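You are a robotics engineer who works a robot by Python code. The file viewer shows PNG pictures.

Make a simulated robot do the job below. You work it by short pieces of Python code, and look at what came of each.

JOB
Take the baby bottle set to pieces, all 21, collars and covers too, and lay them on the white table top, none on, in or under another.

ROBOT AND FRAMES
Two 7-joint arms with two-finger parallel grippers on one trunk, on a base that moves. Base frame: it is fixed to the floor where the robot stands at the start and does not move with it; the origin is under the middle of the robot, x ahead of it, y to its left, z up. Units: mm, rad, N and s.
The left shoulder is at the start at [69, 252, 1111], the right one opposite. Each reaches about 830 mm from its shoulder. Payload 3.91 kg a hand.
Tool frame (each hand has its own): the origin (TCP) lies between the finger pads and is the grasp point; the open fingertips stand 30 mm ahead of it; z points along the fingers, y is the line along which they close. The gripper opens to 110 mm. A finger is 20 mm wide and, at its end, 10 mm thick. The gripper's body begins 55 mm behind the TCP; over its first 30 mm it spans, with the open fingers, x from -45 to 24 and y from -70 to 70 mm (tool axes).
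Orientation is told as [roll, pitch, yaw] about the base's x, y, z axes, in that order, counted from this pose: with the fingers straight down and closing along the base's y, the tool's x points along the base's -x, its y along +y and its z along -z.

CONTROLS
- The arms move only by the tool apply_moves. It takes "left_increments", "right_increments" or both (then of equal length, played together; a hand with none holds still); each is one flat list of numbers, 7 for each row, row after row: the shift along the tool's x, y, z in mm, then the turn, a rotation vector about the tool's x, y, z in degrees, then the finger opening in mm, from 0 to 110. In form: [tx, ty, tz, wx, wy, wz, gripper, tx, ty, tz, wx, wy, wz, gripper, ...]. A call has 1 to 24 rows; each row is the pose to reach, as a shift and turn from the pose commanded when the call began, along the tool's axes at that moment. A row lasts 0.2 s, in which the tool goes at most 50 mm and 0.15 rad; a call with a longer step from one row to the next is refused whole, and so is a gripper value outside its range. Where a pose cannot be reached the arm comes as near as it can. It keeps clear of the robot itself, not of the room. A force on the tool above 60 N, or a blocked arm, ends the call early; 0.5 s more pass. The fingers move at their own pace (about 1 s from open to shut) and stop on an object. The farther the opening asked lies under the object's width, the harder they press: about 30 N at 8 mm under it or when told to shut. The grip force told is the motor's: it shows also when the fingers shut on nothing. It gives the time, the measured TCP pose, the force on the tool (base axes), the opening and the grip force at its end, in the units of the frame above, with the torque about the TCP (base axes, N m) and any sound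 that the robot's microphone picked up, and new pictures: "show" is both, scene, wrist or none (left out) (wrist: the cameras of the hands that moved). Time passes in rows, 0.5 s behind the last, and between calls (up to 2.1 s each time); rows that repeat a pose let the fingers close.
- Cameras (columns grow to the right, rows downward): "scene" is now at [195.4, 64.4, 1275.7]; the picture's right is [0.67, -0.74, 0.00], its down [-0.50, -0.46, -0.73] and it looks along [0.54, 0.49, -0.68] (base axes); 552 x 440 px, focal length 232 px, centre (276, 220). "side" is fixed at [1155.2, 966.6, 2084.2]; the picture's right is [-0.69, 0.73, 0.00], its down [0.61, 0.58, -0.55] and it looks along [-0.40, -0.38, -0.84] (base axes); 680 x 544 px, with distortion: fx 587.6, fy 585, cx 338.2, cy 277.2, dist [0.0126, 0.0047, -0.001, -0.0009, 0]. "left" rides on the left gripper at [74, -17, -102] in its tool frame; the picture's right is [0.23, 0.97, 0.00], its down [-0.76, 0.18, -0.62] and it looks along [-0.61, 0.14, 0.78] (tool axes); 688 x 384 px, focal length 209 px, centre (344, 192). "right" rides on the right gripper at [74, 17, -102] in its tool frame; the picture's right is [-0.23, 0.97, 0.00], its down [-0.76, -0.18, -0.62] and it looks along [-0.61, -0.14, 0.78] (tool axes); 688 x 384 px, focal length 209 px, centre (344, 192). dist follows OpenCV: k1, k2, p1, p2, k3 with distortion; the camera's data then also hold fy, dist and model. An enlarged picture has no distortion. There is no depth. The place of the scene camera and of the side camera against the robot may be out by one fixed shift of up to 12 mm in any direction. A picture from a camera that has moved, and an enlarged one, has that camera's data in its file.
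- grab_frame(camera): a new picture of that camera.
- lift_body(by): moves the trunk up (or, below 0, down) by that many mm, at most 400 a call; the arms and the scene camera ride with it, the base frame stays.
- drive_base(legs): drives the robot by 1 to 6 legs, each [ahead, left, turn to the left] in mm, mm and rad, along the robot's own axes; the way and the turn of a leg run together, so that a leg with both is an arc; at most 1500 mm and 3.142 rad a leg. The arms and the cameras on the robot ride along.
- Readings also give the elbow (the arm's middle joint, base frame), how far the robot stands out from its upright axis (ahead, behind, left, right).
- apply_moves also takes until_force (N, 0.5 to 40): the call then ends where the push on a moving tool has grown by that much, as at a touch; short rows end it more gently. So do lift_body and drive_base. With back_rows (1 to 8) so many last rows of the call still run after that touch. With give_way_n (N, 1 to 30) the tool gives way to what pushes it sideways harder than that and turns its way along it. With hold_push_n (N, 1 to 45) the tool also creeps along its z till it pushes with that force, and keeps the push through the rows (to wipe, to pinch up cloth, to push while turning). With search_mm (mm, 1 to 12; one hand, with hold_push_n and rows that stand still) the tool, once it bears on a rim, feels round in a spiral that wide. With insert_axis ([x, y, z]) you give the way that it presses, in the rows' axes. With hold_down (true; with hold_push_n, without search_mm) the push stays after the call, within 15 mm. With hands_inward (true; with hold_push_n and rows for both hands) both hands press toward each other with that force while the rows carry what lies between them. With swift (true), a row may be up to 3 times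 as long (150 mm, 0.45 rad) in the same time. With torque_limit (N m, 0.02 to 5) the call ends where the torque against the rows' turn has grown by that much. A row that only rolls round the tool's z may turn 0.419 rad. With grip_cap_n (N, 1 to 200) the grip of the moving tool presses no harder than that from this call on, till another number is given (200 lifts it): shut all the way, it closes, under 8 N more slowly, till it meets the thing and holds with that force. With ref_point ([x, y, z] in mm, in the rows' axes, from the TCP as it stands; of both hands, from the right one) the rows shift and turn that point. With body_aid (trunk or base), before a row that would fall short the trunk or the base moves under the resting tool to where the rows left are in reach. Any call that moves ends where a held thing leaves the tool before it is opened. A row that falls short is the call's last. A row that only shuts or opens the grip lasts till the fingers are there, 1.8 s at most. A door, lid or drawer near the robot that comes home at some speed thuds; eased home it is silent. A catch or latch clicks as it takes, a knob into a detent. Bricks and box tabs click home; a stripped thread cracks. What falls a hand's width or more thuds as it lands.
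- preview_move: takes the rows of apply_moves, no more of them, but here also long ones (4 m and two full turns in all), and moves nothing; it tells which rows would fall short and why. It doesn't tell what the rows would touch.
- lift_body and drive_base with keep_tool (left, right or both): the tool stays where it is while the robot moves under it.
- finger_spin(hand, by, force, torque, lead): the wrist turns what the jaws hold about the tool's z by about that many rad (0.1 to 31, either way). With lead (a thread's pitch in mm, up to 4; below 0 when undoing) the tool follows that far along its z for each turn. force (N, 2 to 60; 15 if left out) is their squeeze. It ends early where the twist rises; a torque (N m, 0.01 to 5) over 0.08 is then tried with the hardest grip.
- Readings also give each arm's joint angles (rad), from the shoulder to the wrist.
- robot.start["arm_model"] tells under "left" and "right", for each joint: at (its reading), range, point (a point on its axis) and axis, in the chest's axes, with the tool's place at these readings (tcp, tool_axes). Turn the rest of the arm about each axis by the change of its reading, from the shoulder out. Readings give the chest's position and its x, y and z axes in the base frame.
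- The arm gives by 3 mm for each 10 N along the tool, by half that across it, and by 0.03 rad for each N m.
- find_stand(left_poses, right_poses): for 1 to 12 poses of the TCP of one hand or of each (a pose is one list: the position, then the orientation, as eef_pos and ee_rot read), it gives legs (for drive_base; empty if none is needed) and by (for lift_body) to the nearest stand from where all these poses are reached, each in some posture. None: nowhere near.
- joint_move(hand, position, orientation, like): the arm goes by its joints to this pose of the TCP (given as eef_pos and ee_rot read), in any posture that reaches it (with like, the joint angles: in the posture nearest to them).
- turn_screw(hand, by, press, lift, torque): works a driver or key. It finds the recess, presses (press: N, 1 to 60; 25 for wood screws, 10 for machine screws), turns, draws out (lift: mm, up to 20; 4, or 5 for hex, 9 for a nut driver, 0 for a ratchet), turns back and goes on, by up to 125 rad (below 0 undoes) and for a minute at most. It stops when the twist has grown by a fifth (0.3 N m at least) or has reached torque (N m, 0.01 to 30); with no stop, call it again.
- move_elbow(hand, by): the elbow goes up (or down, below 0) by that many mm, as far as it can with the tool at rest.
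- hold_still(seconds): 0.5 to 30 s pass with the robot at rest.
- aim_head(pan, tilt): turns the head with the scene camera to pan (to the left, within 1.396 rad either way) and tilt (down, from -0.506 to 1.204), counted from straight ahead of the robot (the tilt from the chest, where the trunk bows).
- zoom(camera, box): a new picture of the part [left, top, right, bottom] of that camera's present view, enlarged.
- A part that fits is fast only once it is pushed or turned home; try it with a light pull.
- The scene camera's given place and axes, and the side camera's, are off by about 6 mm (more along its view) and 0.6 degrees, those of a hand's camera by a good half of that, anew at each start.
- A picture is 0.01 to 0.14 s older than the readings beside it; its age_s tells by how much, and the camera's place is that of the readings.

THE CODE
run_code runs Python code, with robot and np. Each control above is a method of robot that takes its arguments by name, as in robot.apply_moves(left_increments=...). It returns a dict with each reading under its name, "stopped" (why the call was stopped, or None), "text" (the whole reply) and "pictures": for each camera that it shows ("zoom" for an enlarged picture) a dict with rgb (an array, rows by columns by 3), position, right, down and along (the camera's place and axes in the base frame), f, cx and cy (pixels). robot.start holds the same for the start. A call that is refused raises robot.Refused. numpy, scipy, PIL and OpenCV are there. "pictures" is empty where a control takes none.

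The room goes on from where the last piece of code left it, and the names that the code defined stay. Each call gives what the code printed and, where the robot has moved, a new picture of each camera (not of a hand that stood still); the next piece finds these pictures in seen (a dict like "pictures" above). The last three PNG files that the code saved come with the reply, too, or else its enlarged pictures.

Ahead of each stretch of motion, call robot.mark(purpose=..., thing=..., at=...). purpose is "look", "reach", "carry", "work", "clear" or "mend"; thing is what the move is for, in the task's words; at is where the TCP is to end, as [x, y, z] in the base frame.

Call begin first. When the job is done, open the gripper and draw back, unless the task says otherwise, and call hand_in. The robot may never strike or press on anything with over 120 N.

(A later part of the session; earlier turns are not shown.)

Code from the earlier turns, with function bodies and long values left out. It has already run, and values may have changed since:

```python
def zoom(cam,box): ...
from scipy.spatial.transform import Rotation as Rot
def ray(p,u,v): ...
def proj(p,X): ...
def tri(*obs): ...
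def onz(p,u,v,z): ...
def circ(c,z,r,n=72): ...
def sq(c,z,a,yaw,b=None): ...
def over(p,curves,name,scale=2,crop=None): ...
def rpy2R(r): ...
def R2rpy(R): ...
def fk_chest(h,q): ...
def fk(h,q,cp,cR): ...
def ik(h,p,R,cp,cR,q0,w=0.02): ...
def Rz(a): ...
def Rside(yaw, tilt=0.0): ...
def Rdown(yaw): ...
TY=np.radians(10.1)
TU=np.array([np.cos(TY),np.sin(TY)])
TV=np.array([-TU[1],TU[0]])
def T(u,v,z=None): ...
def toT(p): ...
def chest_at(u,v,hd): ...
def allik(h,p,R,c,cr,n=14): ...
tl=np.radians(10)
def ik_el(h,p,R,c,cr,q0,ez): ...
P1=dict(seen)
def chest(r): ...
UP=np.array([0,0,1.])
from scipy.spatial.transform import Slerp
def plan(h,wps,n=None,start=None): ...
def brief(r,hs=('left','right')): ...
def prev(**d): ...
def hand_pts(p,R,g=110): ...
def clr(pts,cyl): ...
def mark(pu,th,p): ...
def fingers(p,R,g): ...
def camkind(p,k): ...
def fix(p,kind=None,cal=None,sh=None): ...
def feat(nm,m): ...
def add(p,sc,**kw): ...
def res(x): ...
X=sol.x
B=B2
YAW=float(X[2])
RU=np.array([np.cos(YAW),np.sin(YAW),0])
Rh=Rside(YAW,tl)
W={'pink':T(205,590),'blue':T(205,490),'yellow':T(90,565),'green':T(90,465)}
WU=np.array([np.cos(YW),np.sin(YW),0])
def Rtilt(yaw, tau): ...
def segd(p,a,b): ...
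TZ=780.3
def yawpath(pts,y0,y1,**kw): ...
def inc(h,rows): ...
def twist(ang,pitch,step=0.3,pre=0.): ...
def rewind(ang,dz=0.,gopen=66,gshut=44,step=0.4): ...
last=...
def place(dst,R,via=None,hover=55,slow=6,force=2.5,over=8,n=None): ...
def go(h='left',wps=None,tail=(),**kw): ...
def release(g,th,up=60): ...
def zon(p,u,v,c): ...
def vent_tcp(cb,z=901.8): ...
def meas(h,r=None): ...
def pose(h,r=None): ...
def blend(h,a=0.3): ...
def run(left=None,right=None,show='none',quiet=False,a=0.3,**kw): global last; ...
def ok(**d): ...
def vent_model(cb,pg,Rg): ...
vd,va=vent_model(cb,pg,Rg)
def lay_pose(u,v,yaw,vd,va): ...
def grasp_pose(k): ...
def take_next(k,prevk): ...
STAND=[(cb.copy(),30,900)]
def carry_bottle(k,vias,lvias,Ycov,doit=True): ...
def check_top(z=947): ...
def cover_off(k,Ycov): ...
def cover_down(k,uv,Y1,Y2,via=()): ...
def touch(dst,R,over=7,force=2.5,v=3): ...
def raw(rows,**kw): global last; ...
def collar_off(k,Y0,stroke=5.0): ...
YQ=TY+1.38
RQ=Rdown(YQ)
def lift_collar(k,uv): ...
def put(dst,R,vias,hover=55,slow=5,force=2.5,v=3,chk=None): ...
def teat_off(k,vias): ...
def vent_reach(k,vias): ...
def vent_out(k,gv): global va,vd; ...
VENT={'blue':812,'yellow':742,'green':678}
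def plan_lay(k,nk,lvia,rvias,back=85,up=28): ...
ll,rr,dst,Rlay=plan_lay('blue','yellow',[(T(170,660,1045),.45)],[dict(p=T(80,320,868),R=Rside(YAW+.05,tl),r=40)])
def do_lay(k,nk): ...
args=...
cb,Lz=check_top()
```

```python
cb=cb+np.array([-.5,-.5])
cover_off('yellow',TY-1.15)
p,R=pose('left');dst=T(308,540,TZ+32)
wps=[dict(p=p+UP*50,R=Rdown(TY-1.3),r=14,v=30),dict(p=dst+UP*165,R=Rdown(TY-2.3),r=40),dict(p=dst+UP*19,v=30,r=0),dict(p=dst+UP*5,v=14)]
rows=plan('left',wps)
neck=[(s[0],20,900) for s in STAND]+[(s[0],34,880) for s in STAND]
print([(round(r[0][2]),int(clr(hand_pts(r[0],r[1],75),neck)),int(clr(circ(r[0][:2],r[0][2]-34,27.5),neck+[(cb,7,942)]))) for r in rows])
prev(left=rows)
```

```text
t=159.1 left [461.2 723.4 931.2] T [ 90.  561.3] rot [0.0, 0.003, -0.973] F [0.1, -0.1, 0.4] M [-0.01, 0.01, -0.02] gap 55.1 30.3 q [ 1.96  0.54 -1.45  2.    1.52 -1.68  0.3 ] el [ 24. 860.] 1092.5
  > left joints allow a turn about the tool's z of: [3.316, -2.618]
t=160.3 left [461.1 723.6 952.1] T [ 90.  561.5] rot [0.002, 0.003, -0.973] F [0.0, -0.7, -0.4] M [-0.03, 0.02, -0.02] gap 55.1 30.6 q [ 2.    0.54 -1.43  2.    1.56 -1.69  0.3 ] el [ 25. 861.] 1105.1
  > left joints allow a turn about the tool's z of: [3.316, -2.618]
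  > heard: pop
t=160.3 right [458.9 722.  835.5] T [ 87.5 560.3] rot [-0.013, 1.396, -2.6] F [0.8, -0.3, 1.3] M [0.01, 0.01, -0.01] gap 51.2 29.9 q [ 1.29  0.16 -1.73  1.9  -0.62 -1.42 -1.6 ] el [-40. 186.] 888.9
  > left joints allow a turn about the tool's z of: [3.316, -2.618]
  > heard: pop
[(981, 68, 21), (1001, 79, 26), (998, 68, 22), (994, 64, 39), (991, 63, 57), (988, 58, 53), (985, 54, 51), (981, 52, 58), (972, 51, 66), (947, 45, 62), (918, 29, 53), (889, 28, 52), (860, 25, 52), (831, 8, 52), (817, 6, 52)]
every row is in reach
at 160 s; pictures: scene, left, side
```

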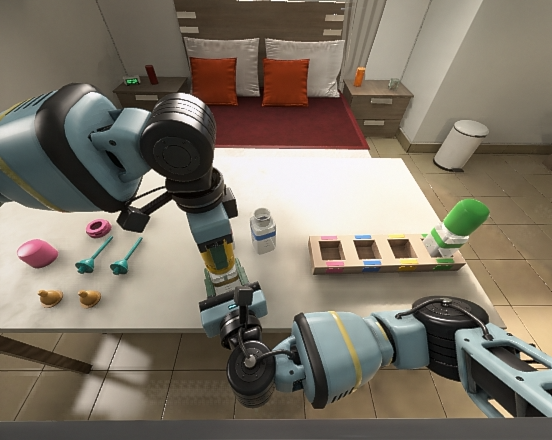

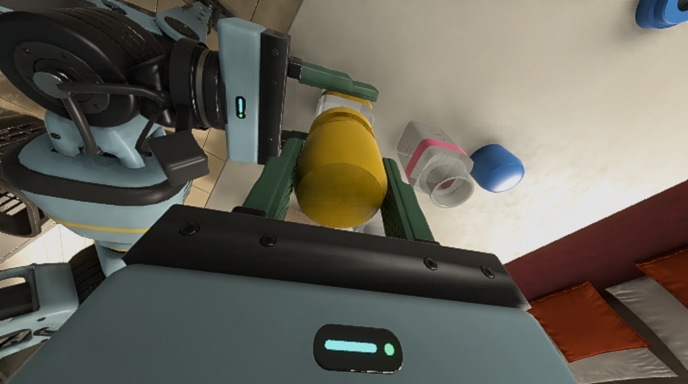

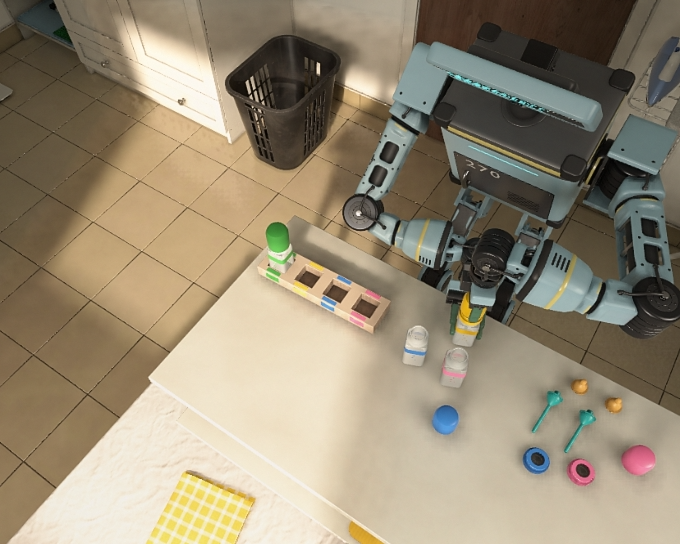

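```python
p,R=pose('left');dst=T(308,534,TZ+32);Y2=TY-3.0
wps=[dict(p=p+UP*50,R=Rdown(TY-1.35),r=14,v=30),dict(p=dst+UP*165,R=Rdown(TY-2.55),r=40,w=.145),dict(p=dst+UP*80,R=Rdown(Y2),v=30,r=0,w=.145),dict(p=dst+UP*19,v=30,r=0),dict(p=dst+UP*5,v=14)]
rows=plan('left',wps)
cl=[(round(r[0][2]),int(clr(hand_pts(r[0],r[1],70),neck+[(T(312,628),27.5,830)])),int(clr(circ(r[0][:2],r[0][2]-34,27.5),neck+[(cb,7,942)]))) for r in rows];print(cl)
assert min(min(x[1:]) for x in cl)>=12
ok(left=rows)
mark('carry','yellow cover',dst)
run(left=rows);assert not last['stopped']
touch(dst,Rdown(Y2))
p=release(69,'yellow cover')
Y0=TY-3.62;gcol=np.r_[cb,916]
mark('reach','yellow collar',gcol)
go('left',[dict(p=p+UP*60,R=Rdown(Y2),r=0,v=32),dict(p=p+UP*165,r=45),dict(p=gcol+UP*72,R=Rdown(Y0),r=22),dict(p=gcol+UP*22,R=Rdown(Y0),g=70,v=25)])
def check_collar():
    L7=camkind(zoom('left',[240,80,450,240]),'left')
    p,R=meas('left');over(fix(L7),[circ(cb,886,27.5),circ(cb,898,27.5),circ(cb,906,23.5),circ(cb,906,15),[[*cb,941]]]+fingers(p,R,70),'a.png')
check_collar()
```

```text
[(981, 69, 20), (1000, 81, 27), (999, 70, 22), (996, 66, 30), (993, 64, 50), (990, 62, 56), (987, 57, 53), (984, 54, 52), (982, 53, 59), (974, 55, 67), (960, 56, 68), (938, 50, 59), (913, 47, 54), (886, 31, 54), (858, 17, 54), (831, 17, 54), (817, 16, 54)]
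t=164.1 left [680.2 735.6 815.5] T [307.8 534.9] rot [-0.004, -0.001, -2.821] F [-0.2, -0.2, -0.5] M [-0.01, -0.01, -0.01] gap 55.1 30.3 q [ 1.85  0.04 -1.52  0.7   1.4  -1.44 -2.33] el [ 49. 697.] 1051.8
  > left joints allow a turn about the tool's z of: [0.524, -5.411]
touch 0.9 [309.22 533.34] [0.0, 0.0, 0.6] 55.1
t=168.6 left [460.2 724.3 936.5] T [ 89.2 562.4] rot [0.005, 0.0, 2.841] F [0.1, -0.7, -0.7] M [0.02, 0.02, 0.03] gap 69.2 0.0 q [ 1.95  0.55 -1.42  2.    1.52 -1.69 -2.17] el [ 25. 861.] 1092.2
  > left joints allow a turn about the tool's z of: [0.698, -5.236]
at 169 s; pictures: scene, left, side, a.png
```

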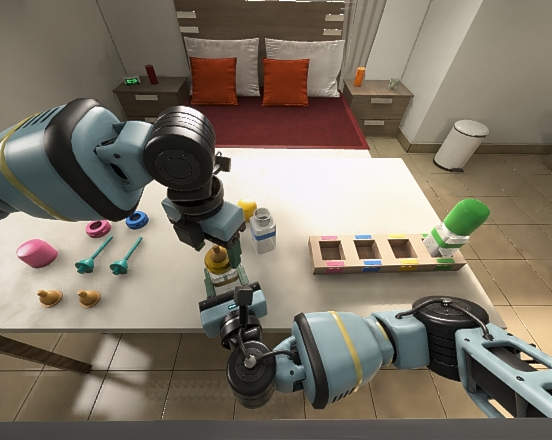

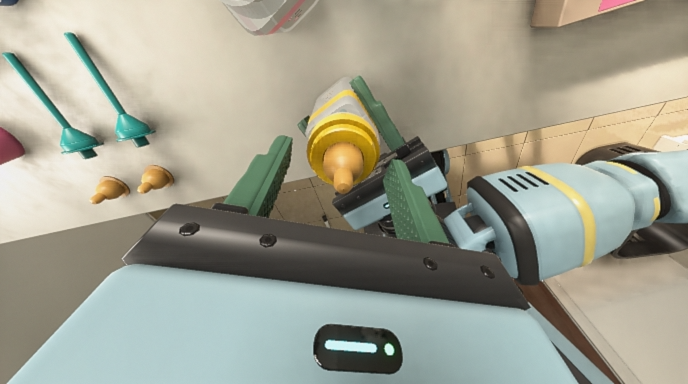

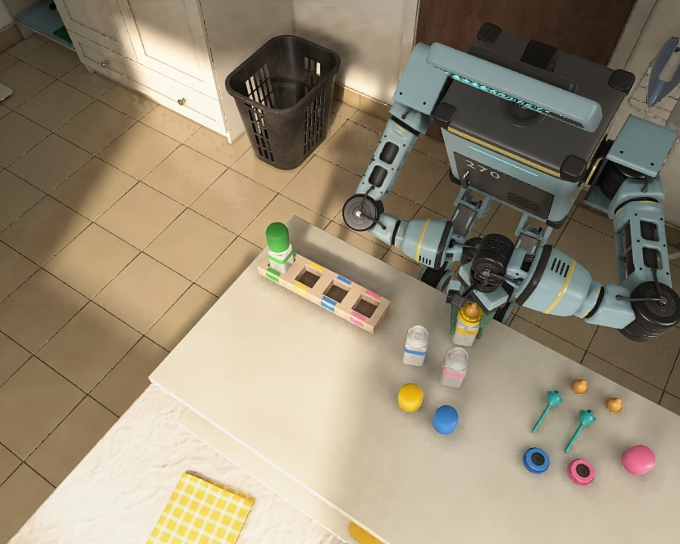

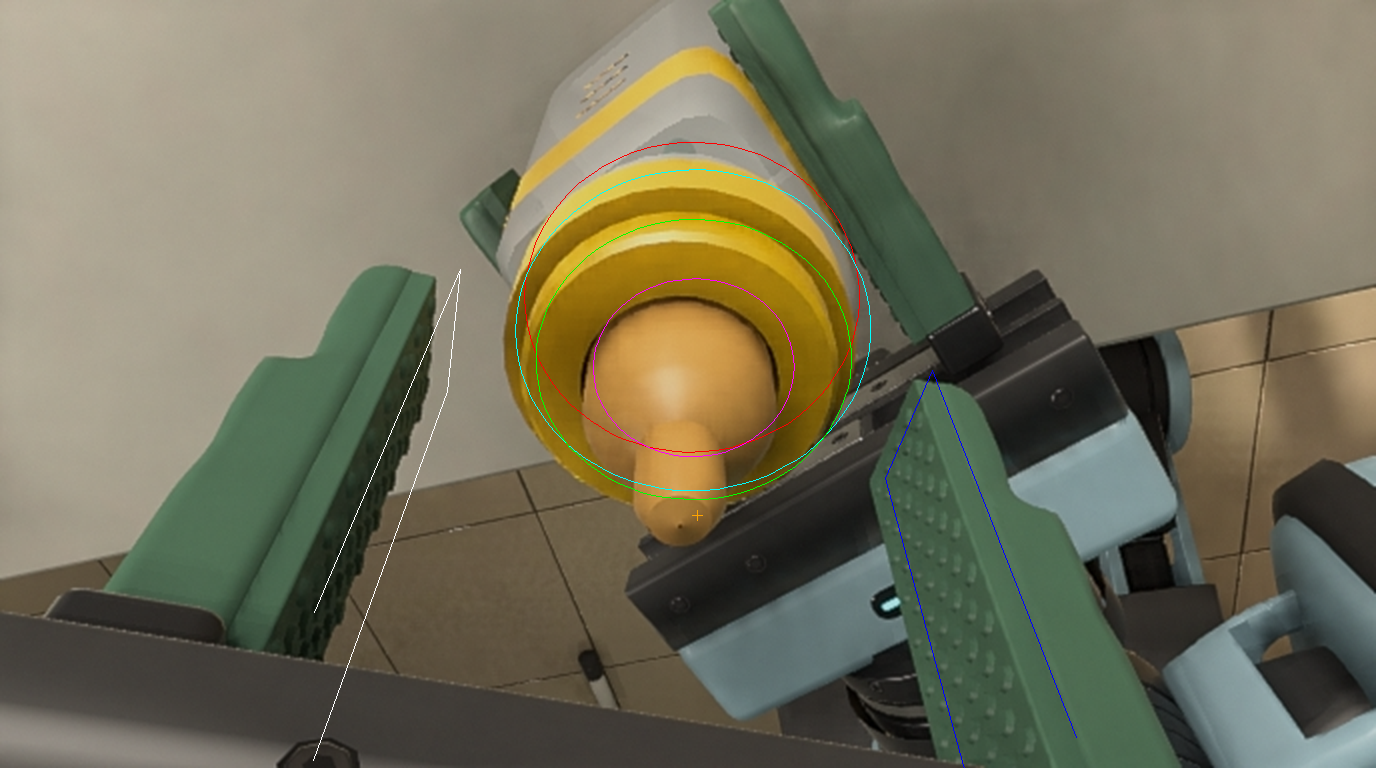

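```python
cb=cb-0.8*TU
t=robot.preview_move(left_increments=[0,0,20,0,0,0,70]+[x for i in range(1,16) for x in (0,0,20,0,0,-float(np.degrees(5.0*i/15)),70)])['text'];print(t)
assert 'every row' in t
collar_off('yellow',Y0)
dst=lift_collar('yellow',(285,765))
Zr=zoom('right',[170,0,450,230])
```

```text
every row is in reach
t=169.8 left [459.3 724.3 915.4] T [ 88.3 562.5] rot [0.006, -0.001, 2.837] F [-0.4, -1.7, -0.6] M [-0.06, 0.05, 0.01] gap 52.9 26.5 q [ 1.91  0.55 -1.45  2.    1.48 -1.66 -2.17] el [ 22. 864.] 1082.4
  > left joints allow a turn about the tool's z of: [0.698, -5.236]
173.3 [461.1, 723.2, 919.0] yaw 1.553 F [1.7, -0.3, 2.4] [-1.0, -0.6, -2.3] gap 52.4 q7 2.812 []
177.2 [459.5, 722.9, 918.2] yaw 2.832 F [0.1, -1.1, 0.4] [0.1, 1.5, -1.4] gap 53.7 q7 -2.178 []
180.6 [460.3, 724.5, 923.3] yaw 1.555 F [0.3, -0.2, -0.3] [-0.3, -0.2, -0.8] gap 53.7 q7 2.819 []
t=182.3 left [459.9 724.8 951. ] T [ 89.  562.9] rot [-0.003, -0.002, 1.552] F [0.6, 0.0, 1.0] M [0.0, 0.01, -0.03] gap 53.7 27.8 q [ 1.92  0.53 -1.35  2.    1.52 -1.76  2.83] el [ 23. 857.] 1083.8
  > left joints allow a turn about the tool's z of: [5.76, -0.175]
at 182 s; pictures: scene, left, side, 217_zoom.png
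```

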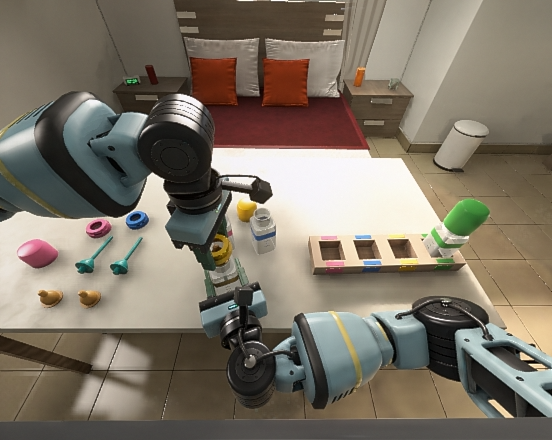

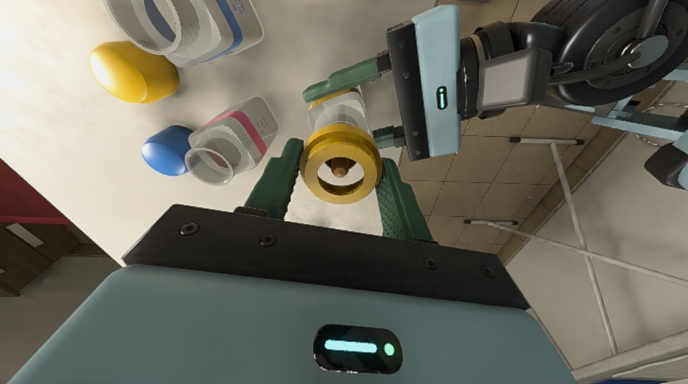

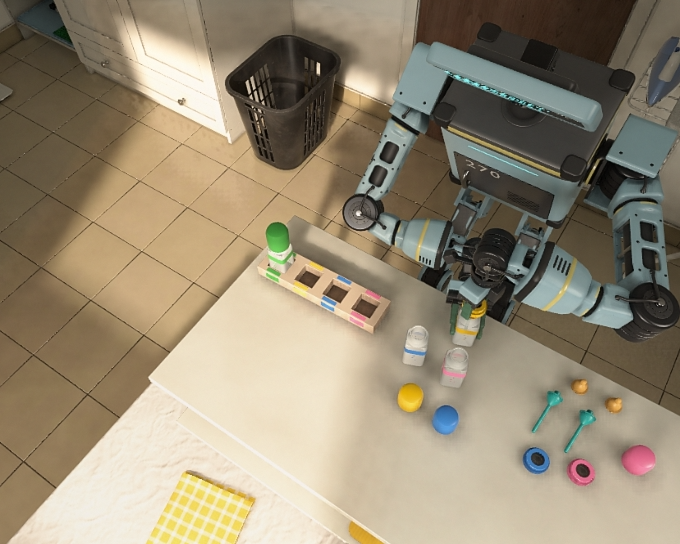

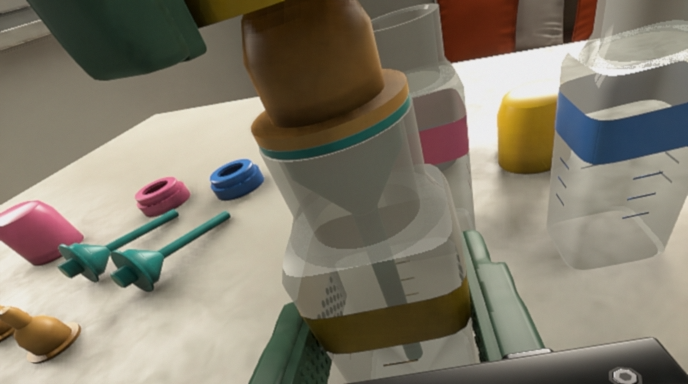

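```python
put(dst,RQ,[dict(p=np.r_[cb,990],R=RQ,r=12,v=30),dict(p=T(170,660,975),r=60)],chk=(27.5,31,[(cb,7,942)]))
dst=teat_off('yellow',[dict(p=T(175,665,975),r=60,g=52)])
Zr=zoom('right',[170,0,450,230])
```

```text
clear [21, 13, 41, 43, 41, 57, 84, 94, 95, 82, 78]
touch -1.3 [284.14 764.32] [0.1, -0.3, 0.3] 53.7
t=190.2 left [462.6 723.1 935.9] T [ 91.4 560.8] rot [0.0, 0.0, 1.562] F [0.8, -0.5, -0.6] M [0.01, -0.03, 0.01] gap 26.7 14.7 q [ 1.94  0.54 -1.42  2.    1.51 -1.69  2.83] el [ 24. 861.] 1091.3
  > left joints allow a turn about the tool's z of: [5.76, -0.175]
t=191.6 left [463.8 724.8 961.6] T [ 92.8 562.2] rot [0.0, 0.0, 1.562] F [-0.6, -0.3, 0.0] M [0.0, -0.01, 0.03] gap 26.7 14.7 q [ 1.97  0.54 -1.39  1.99  1.56 -1.73  2.83] el [ 25. 858.] 1103.3
  > left joints allow a turn about the tool's z of: [5.76, -0.175]
at 192 s; pictures: scene, left, side, 226_zoom.png
```

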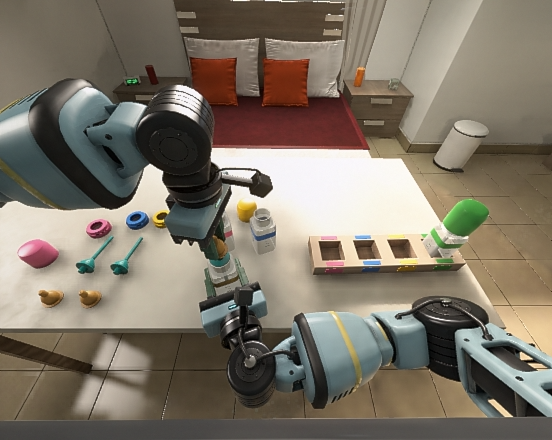

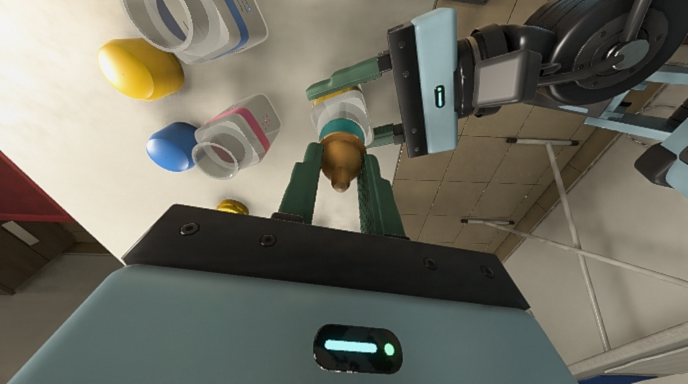

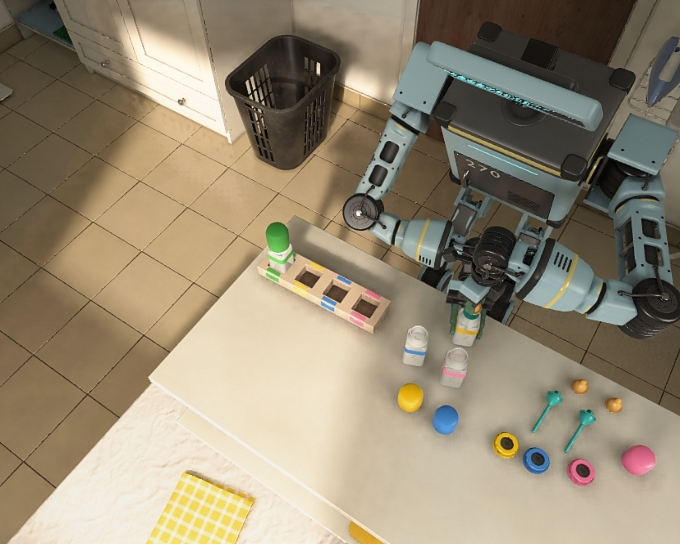

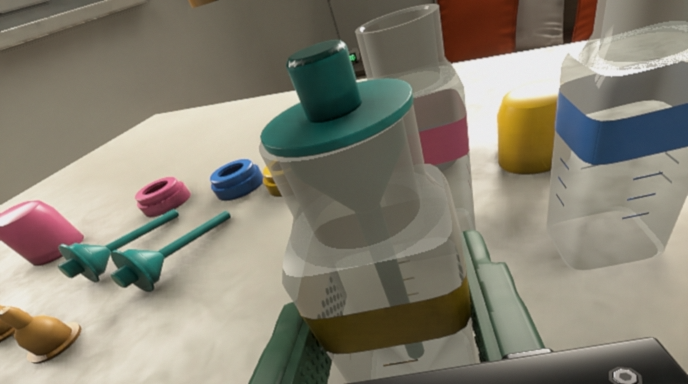

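```python
put(dst,RQ,[dict(p=T(80,660,962),r=50)],chk=(20,35,[(cb,7,914)]))
gv=vent_reach('yellow',[dict(p=T(78,675,970),R=Rtilt(YQ,-.45),r=50,g=34)])
```

```text
clear [19, 58, 97, 112, 126, 143, 141, 140]
touch 0.0 [ 60.34 777.26] [0.7, 0.5, 0.3] 26.7
t=197.6 left [461.7 736.6 943.2] T [ 92.8 574.2] rot [0.004, 0.7, 1.56] F [0.2, -0.1, -0.1] M [0.0, -0.02, 0.01] gap 30.5 0.1 q [ 1.73  0.87 -1.27  2.01  1.85 -1.15  2.41] el [-53. 951.] 1054.9
  > left joints allow a turn about the tool's z of: [5.411, -0.524]
[460.57 734.77 931.71]
at 198 s; pictures: scene, left, side, a.png, b.png
```

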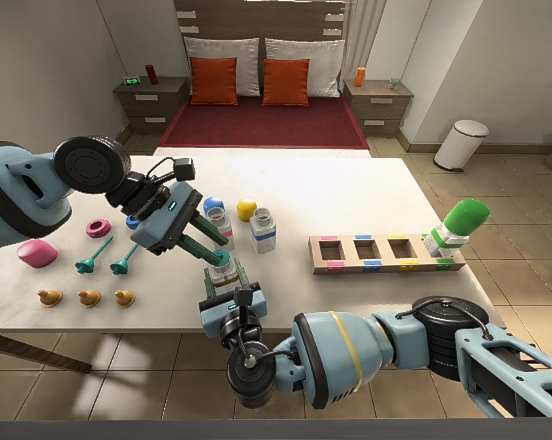

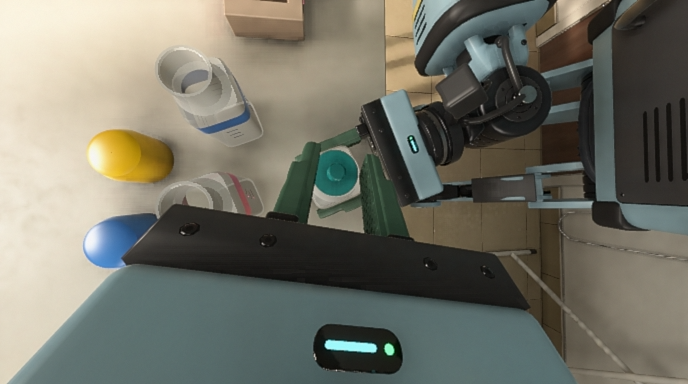

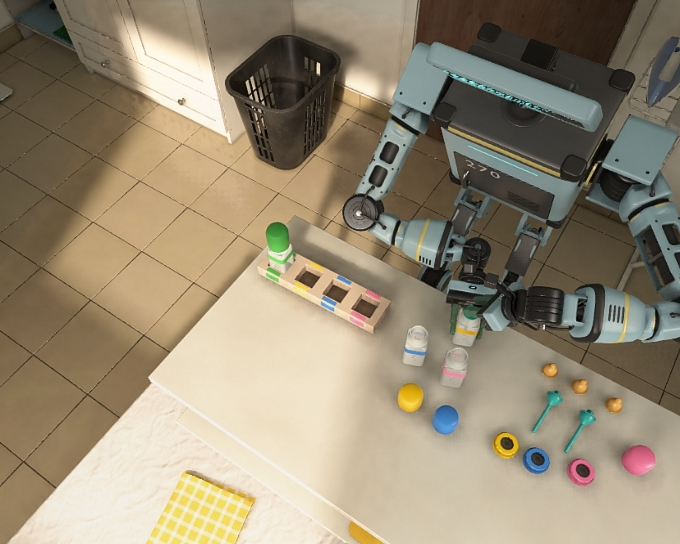

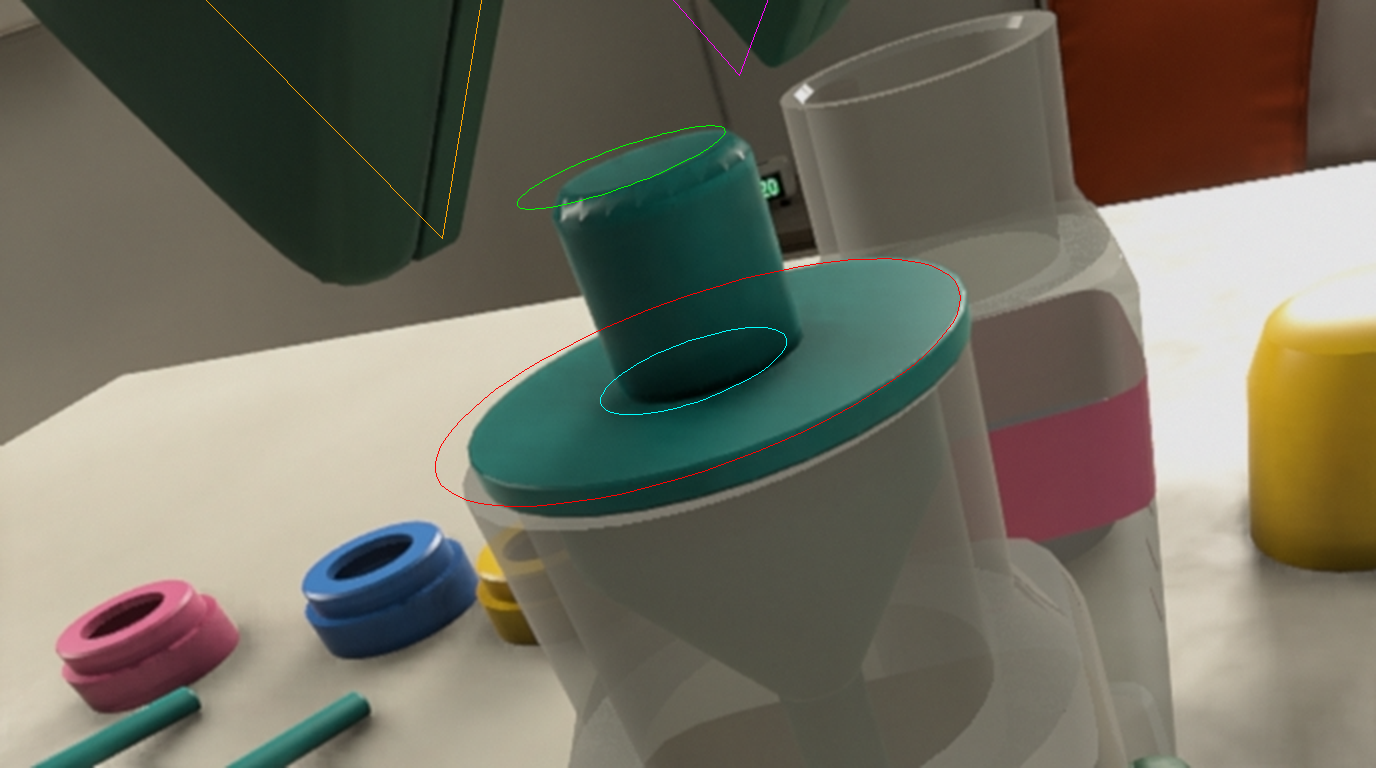

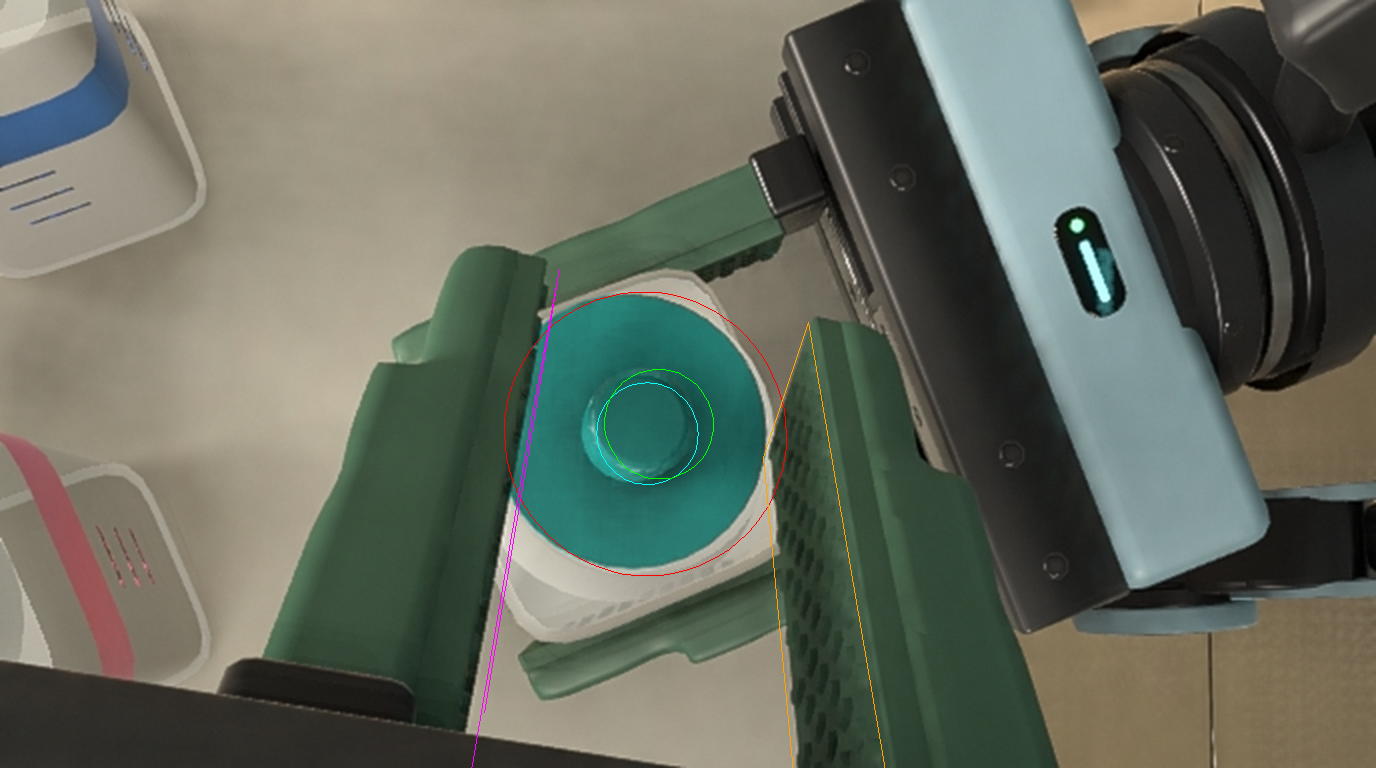

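```python
cb0=cb.copy();cb=cb+1.2*TU-0.8*TV;gv=vent_tcp(cb,z=902.3)
vent_out('yellow',gv);cb=cb0
VU={'yellow':138,'green':150}
def plan_lay(k,nk,lvia,rvias,back=85,up=28,yaw=-.09,hov=50):
    dst,Rlay=lay_pose(VU[k],VENT[k],yaw,vd,va);p,R=pose('left');mid=Slerp([0,1],Rot.from_matrix([R,Rlay]))
    ll=plan('left',[dict(p=q,R=mid(s).as_matrix(),r=50) for q,s in lvia]+[dict(p=dst+UP*hov,R=Rlay,r=30),dict(p=dst+UP*19,v=28,r=0),dict(p=dst+UP*4,v=14)])
    allc=STAND+[(cb,30,900)]
    print(len(ll),'vent clear',[int(clr(np.array([p+R@(vd+t*va) for t in range(0,105,8)]),allc)) for p,R,g in ll],'hand',[int(clr(hand_pts(p,R,14),allc)) for p,R,g in ll])
    print('tip z',[int((p+R@(vd+103*va))[2]) for p,R,g in ll])
    pr,Rr_=pose('right');wps=[dict(p=pr-WU*back+UP*up,g=72,v=30,r=20)]+rvias
    if nk: wps+=[dict(p=grasp_pose(nk)-72*RU+UP*8,R=Rh,g=72,v=38)]
    rr=[(pr,Rr_,72)]*3+[(p,R,72) for p,R,g in plan('right',wps,n=(len(ll)-3 if nk else 5))]
    rest=[(B[j],30,957) for j in list(B)[list(B).index(k)+1:]]
    print(len(rr),'right clear',[int(clr(hand_pts(p,R,g),rest+allc)) for p,R,g in rr])
    rp=rr+[rr[-1]]*(len(ll)-len(rr))
    print('hand-hand',[int(np.min(np.linalg.norm(hand_pts(*a)[:,None]-hand_pts(*b)[None],axis=2))) for a,b in zip(ll,rp)])
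    ok(left=ll,right=rr)
    return ll,rr,dst,Rlay
ll,rr,dst,Rlay=plan_lay('yellow','green',[(T(105,690,1010),.4)],[dict(p=T(50,430,850),R=Rside(YAW+.25,tl),r=40),dict(p=T(88,290,858),R=Rside(YAW+.05,tl),r=40)],back=74,up=8)
```

```text
t=198.8 left [462.1 735.2 932.8] T [ 93.  572.8] rot [-0.004, 0.698, 1.554] F [-0.7, -0.4, 0.4] M [-0.01, -0.05, -0.01] gap 12.9 22.2 q [ 1.71  0.87 -1.28  2.01  1.82 -1.14  2.4 ] el [-49. 951.] 1050.9
  > left joints allow a turn about the tool's z of: [5.411, -0.698]
t=201.2 left [ 461.9  734.7 1060.2] T [ 92.7 572.3] rot [0.004, 0.698, 1.562] F [0.0, 1.2, -0.2] M [0.02, 0.01, 0.0] gap 12.9 22.7 q [ 1.94  0.84 -1.16  1.98  2.02 -1.32  2.54] el [-32. 944.] 1103.4
  > left joints allow a turn about the tool's z of: [5.585, -0.524]
17 vent clear [14, 31, 58, 69, 81, 92, 99, 104, 108, 111, 114, 116, 118, 118, 118, 118, 118] hand [118, 111, 109, 109, 107, 103, 101, 99, 98, 101, 103, 91, 85, 88, 89, 84, 84]
tip z [915, 908, 902, 897, 891, 884, 879, 873, 867, 861, 855, 849, 843, 838, 827, 801, 787]
17 right clear [5, 5, 5, 5, 16, 16, 24, 57, 99, 111, 137, 118, 82, 49, 22, 15, 27]
hand-hand [115, 119, 122, 150, 157, 172, 194, 225, 264, 286, 312, 346, 384, 427, 470, 506, 543]
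at 201 s; pictures: scene, left, side, a.png
```

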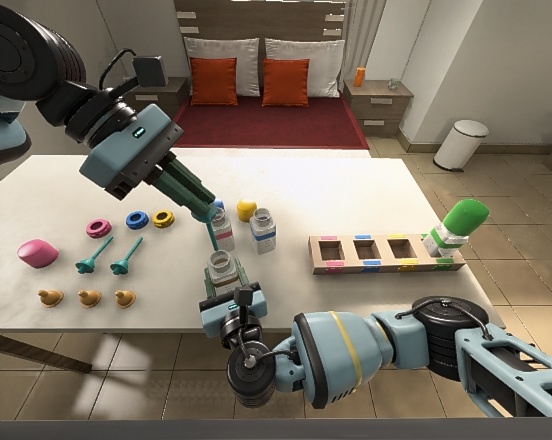

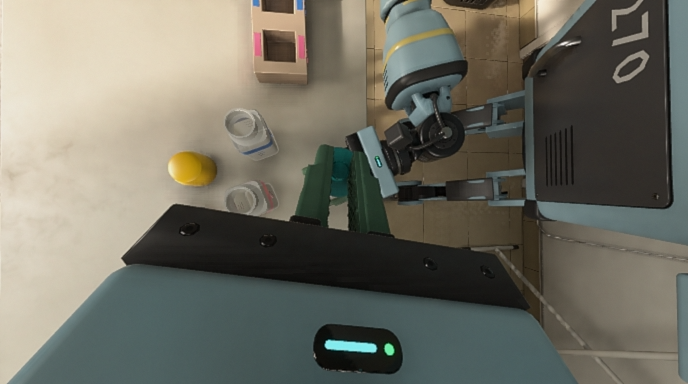

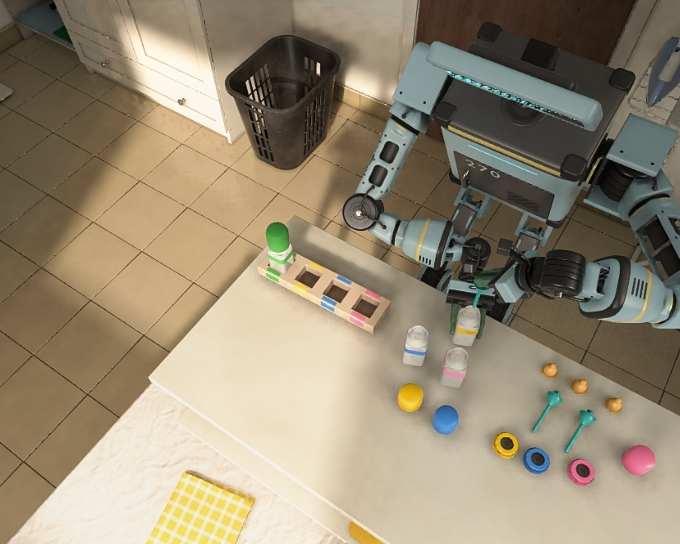

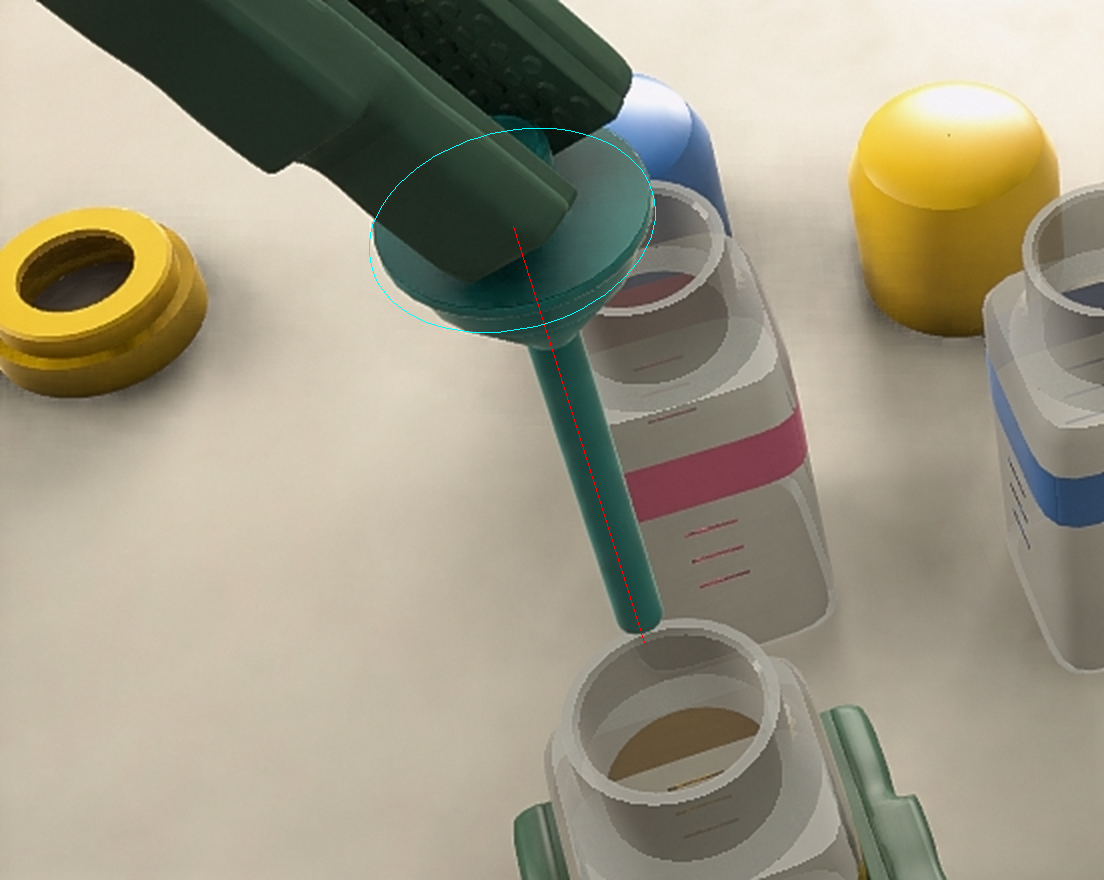

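```python
do_lay('yellow','green')
```

```text
t=205.3 left [446.1 906.1 821.7] T [107.2 743.8] rot [0.0, -0.722, 0.087] F [-0.1, 0.0, -0.6] M [-0.01, -0.03, -0.06] gap 12.9 22.4 q [ 1.49  1.23 -1.55  2.34  0.34 -1.08  1.35] el [-157. 1021.] 1048.6
t=205.3 right [555.8 238.  854.8] T [98.  66.8] rot [-0.035, 1.394, -2.968] F [0.2, 0.0, -0.4] M [-0.03, -0.01, 0.02] gap 72.2 0.2 q [ 1.3   1.51 -1.71  2.23 -0.96 -0.95 -0.9 ] el [-244. -119.] 1087.0
  > left joints allow a turn about the tool's z of: [4.712, -1.745]
  > right joints allow a turn about the tool's z of: [3.84, -2.094]
touch -2.3 [108.28 745.87] [0.7, 1.0, -0.1] 12.9
at 207 s; pictures: scene, right, left, side, a.png
```

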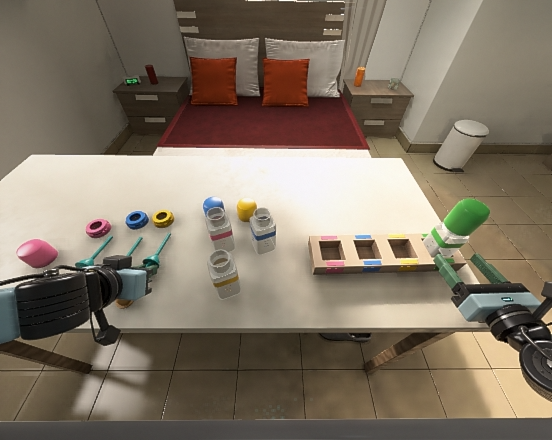

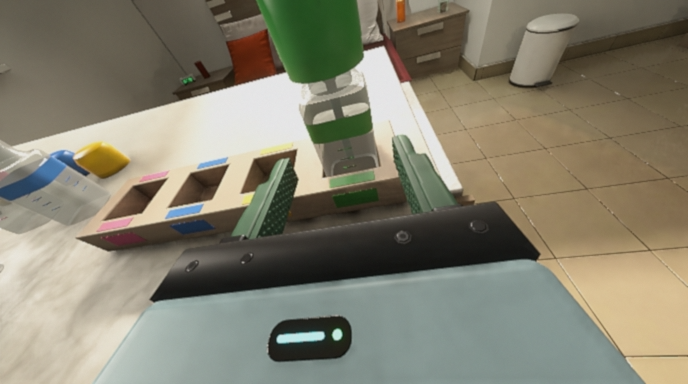

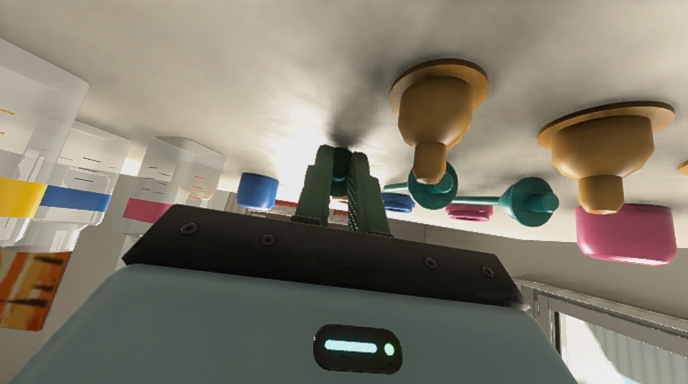

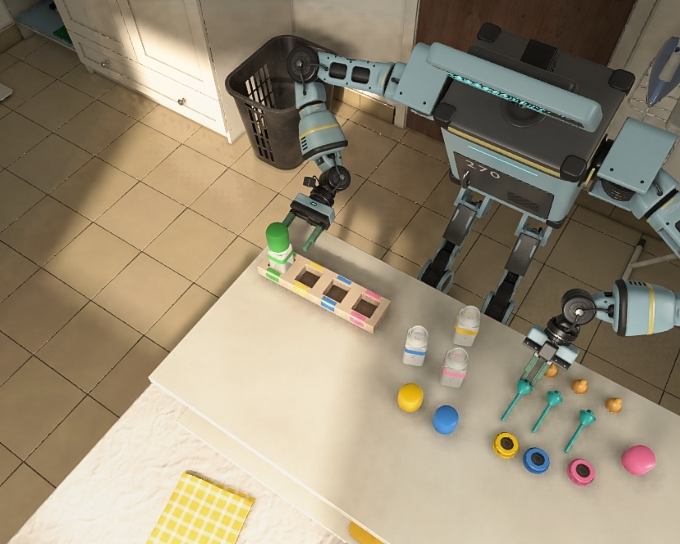

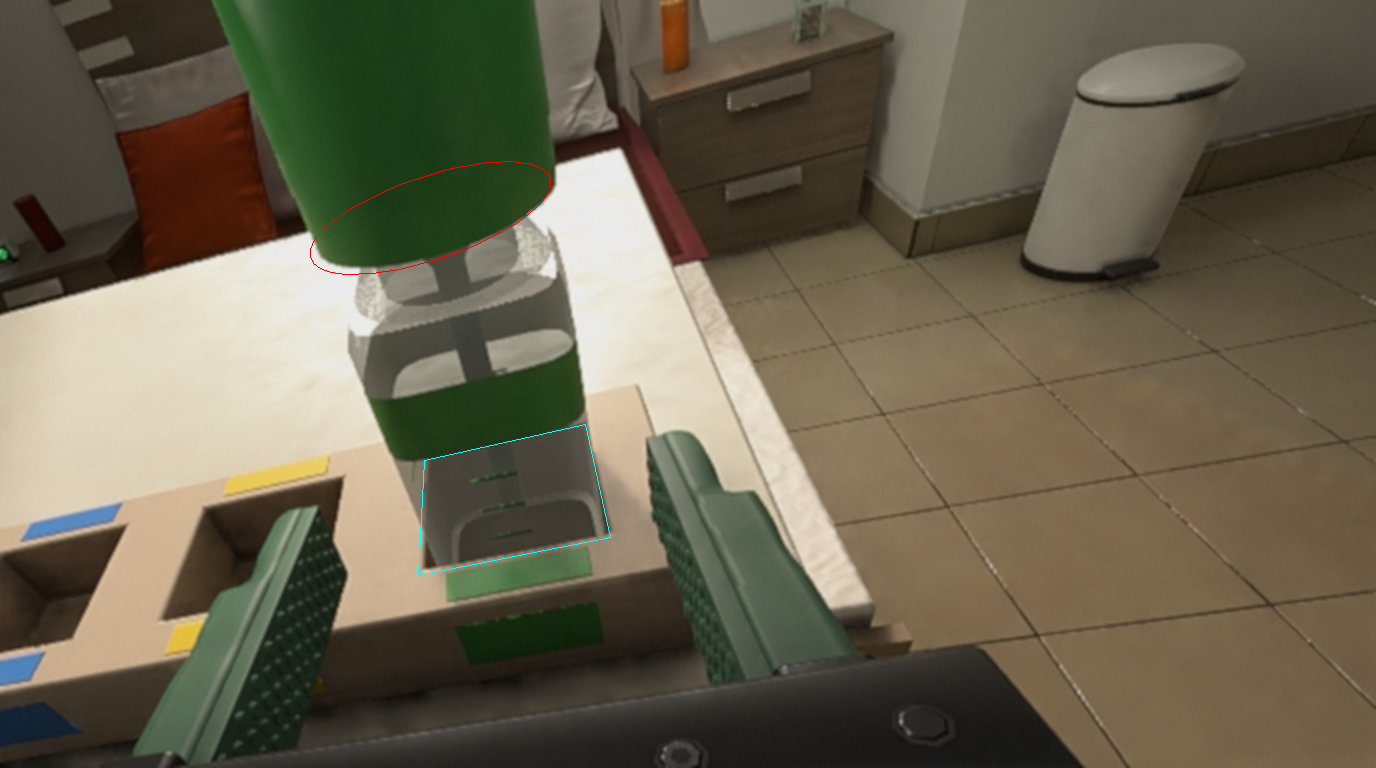

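```python
take_next('green','yellow')
W['green']=T(95,458)
args=('green',[dict(p=T(120,260,890),R=Rside(YAW+.1,tl),v=42,r=60),dict(p=T(97,400,888),R=Rside(YAW+.28,tl),v=42,r=30)],[dict(p=T(110,680,1000),R=Rtilt(TY-.55,.3),r=50,g=70)],TY-1.15)
carry_bottle(*args,doit=False)
```

```text
t=209.6 right [625.5 251.9 847.1] T [169.1  68.3] rot [-0.029, 1.397, -2.963] F [-0.2, -1.8, 0.8] M [0.0, -0.04, 0.0] gap 51.0 30.1 q [ 1.36  1.37 -1.62  2.05 -0.82 -0.85 -0.96] el [-200. -109.] 1058.5
  > right joints allow a turn about the tool's z of: [4.014, -2.094]
t=209.6 left [440.3 904.8 896.9] T [101.3 743.6] rot [-0.001, -0.722, 0.086] F [-1.2, 0.6, -0.5] M [-0.02, 0.01, 0.01] gap 39.6 0.0 q [ 1.65  1.3  -1.47  2.47  0.59 -1.19  1.26] el [-165. 1027.] 1076.8
  > right joints allow a turn about the tool's z of: [4.014, -2.094]
left-bottle [101, 98, 89, 82, 77, 74, 73, 72, 72, 72, 75, 78, 59, 19, 22, 36]
right-others [328, 328, 328, 329, 296, 266, 233, 197, 162, 128, 98, 74, 64, 53, 30, 29]
[([169.0, 69.0], 853), ([169.0, 69.0], 864), ([169.0, 69.0], 876), ([169.0, 69.0], 888), ([159.0, 106.0], 889), ([149.0, 144.0], 889), ([140.0, 182.0], 889), ([130.0, 220.0], 890), ([122.0, 258.0], 890), ([114.0, 297.0], 889), ([108.0, 335.0], 889), ([101.0, 374.0], 888), ([96.0, 408.0], 881), ([93.0, 432.0], 869), ([90.0, 455.0], 854), ([90.0, 456.0], 843)]
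at 210 s; pictures: scene, right, left, side
```

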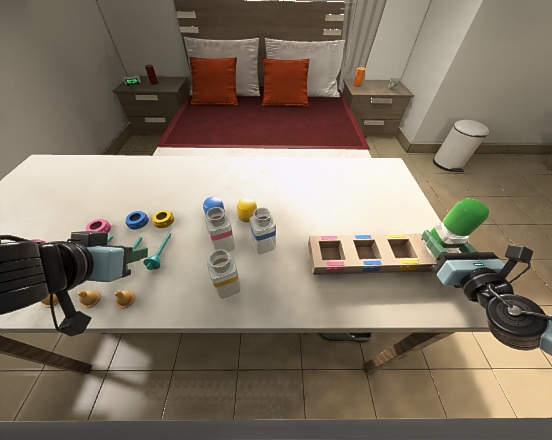

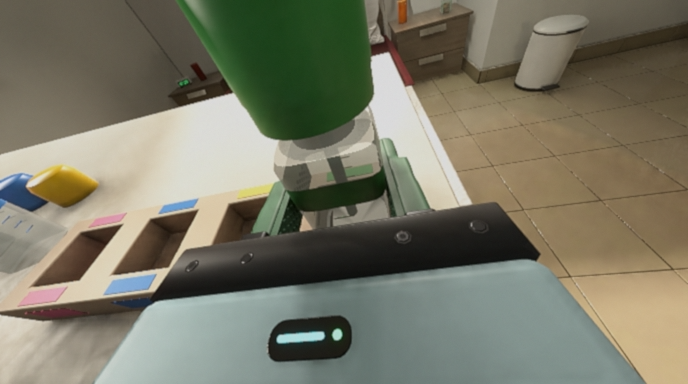

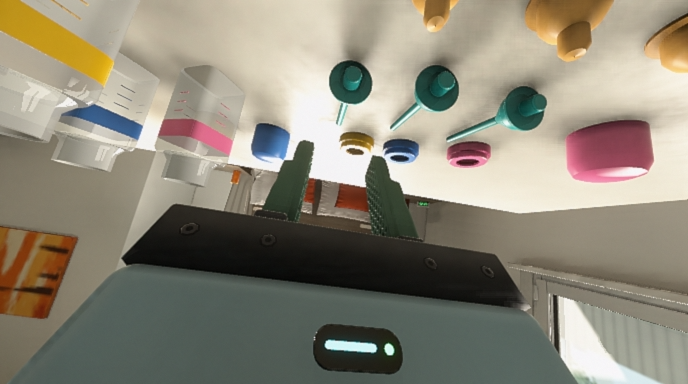

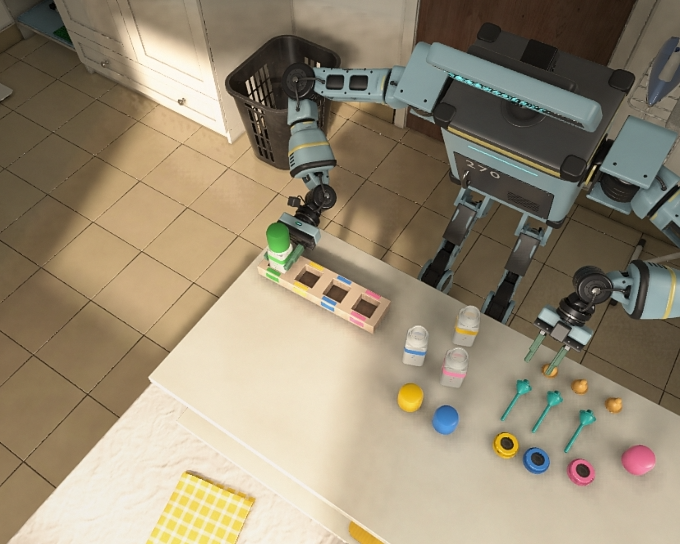

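```python
carry_bottle(*args)
cb,Lz=check_top()
```

```text
left-bottle [101, 98, 89, 82, 77, 74, 73, 72, 72, 72, 75, 78, 59, 19, 22, 36]
right-others [328, 328, 328, 329, 296, 266, 233, 197, 162, 128, 98, 74, 64, 53, 30, 29]
t=213.6 left [ 484.5  622.6 1022.2] T [ 95.3 458. ] rot [-0.005, 0.004, -0.976] F [0.0, -0.4, -0.4] M [0.01, 0.0, 0.02] gap 75.5 0.0 q [ 2.15  0.22 -1.41  1.73  1.7  -1.74  0.38] el [ 54. 759.] 1157.7
t=213.6 right [478.3 619.8 843.7] T [ 88.7 456.3] rot [-0.034, 1.399, -2.621] F [0.2, -1.4, -0.8] M [-0.01, -0.03, -0.02] gap 51.0 29.9 q [ 1.33  0.48 -1.75  2.15 -0.67 -1.36 -1.55] el [-53.  83.] 911.5
  > left joints allow a turn about the tool's z of: [3.316, -2.618]
  > right joints allow a turn about the tool's z of: [4.538, -2.269]
STOPPED: stopped in row 5 (right hand): the force on the tool changed by as much as was asked; the commanded pose now lies on the row's line, as far along as the tool got
t=215.1 right [480.  619.2 836.2] T [ 90.3 455.4] rot [-0.025, 1.4, -2.612] F [0.4, -0.5, 0.4] M [0.0, 0.02, -0.02] gap 51.0 30.2 q [ 1.32  0.48 -1.76  2.13 -0.68 -1.35 -1.54] el [-52.  79.] 910.6
  > right joints allow a turn about the tool's z of: [4.538, -2.269]
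  > stopped in row 5 (right hand): the force on the tool changed by as much as was asked; the commanded pose now lies on the row's line, as far along as the tool got
[482.89 620.99] [ 93.42 456.69]
at 215 s; pictures: scene, right, left, side, a.png, b.png
```

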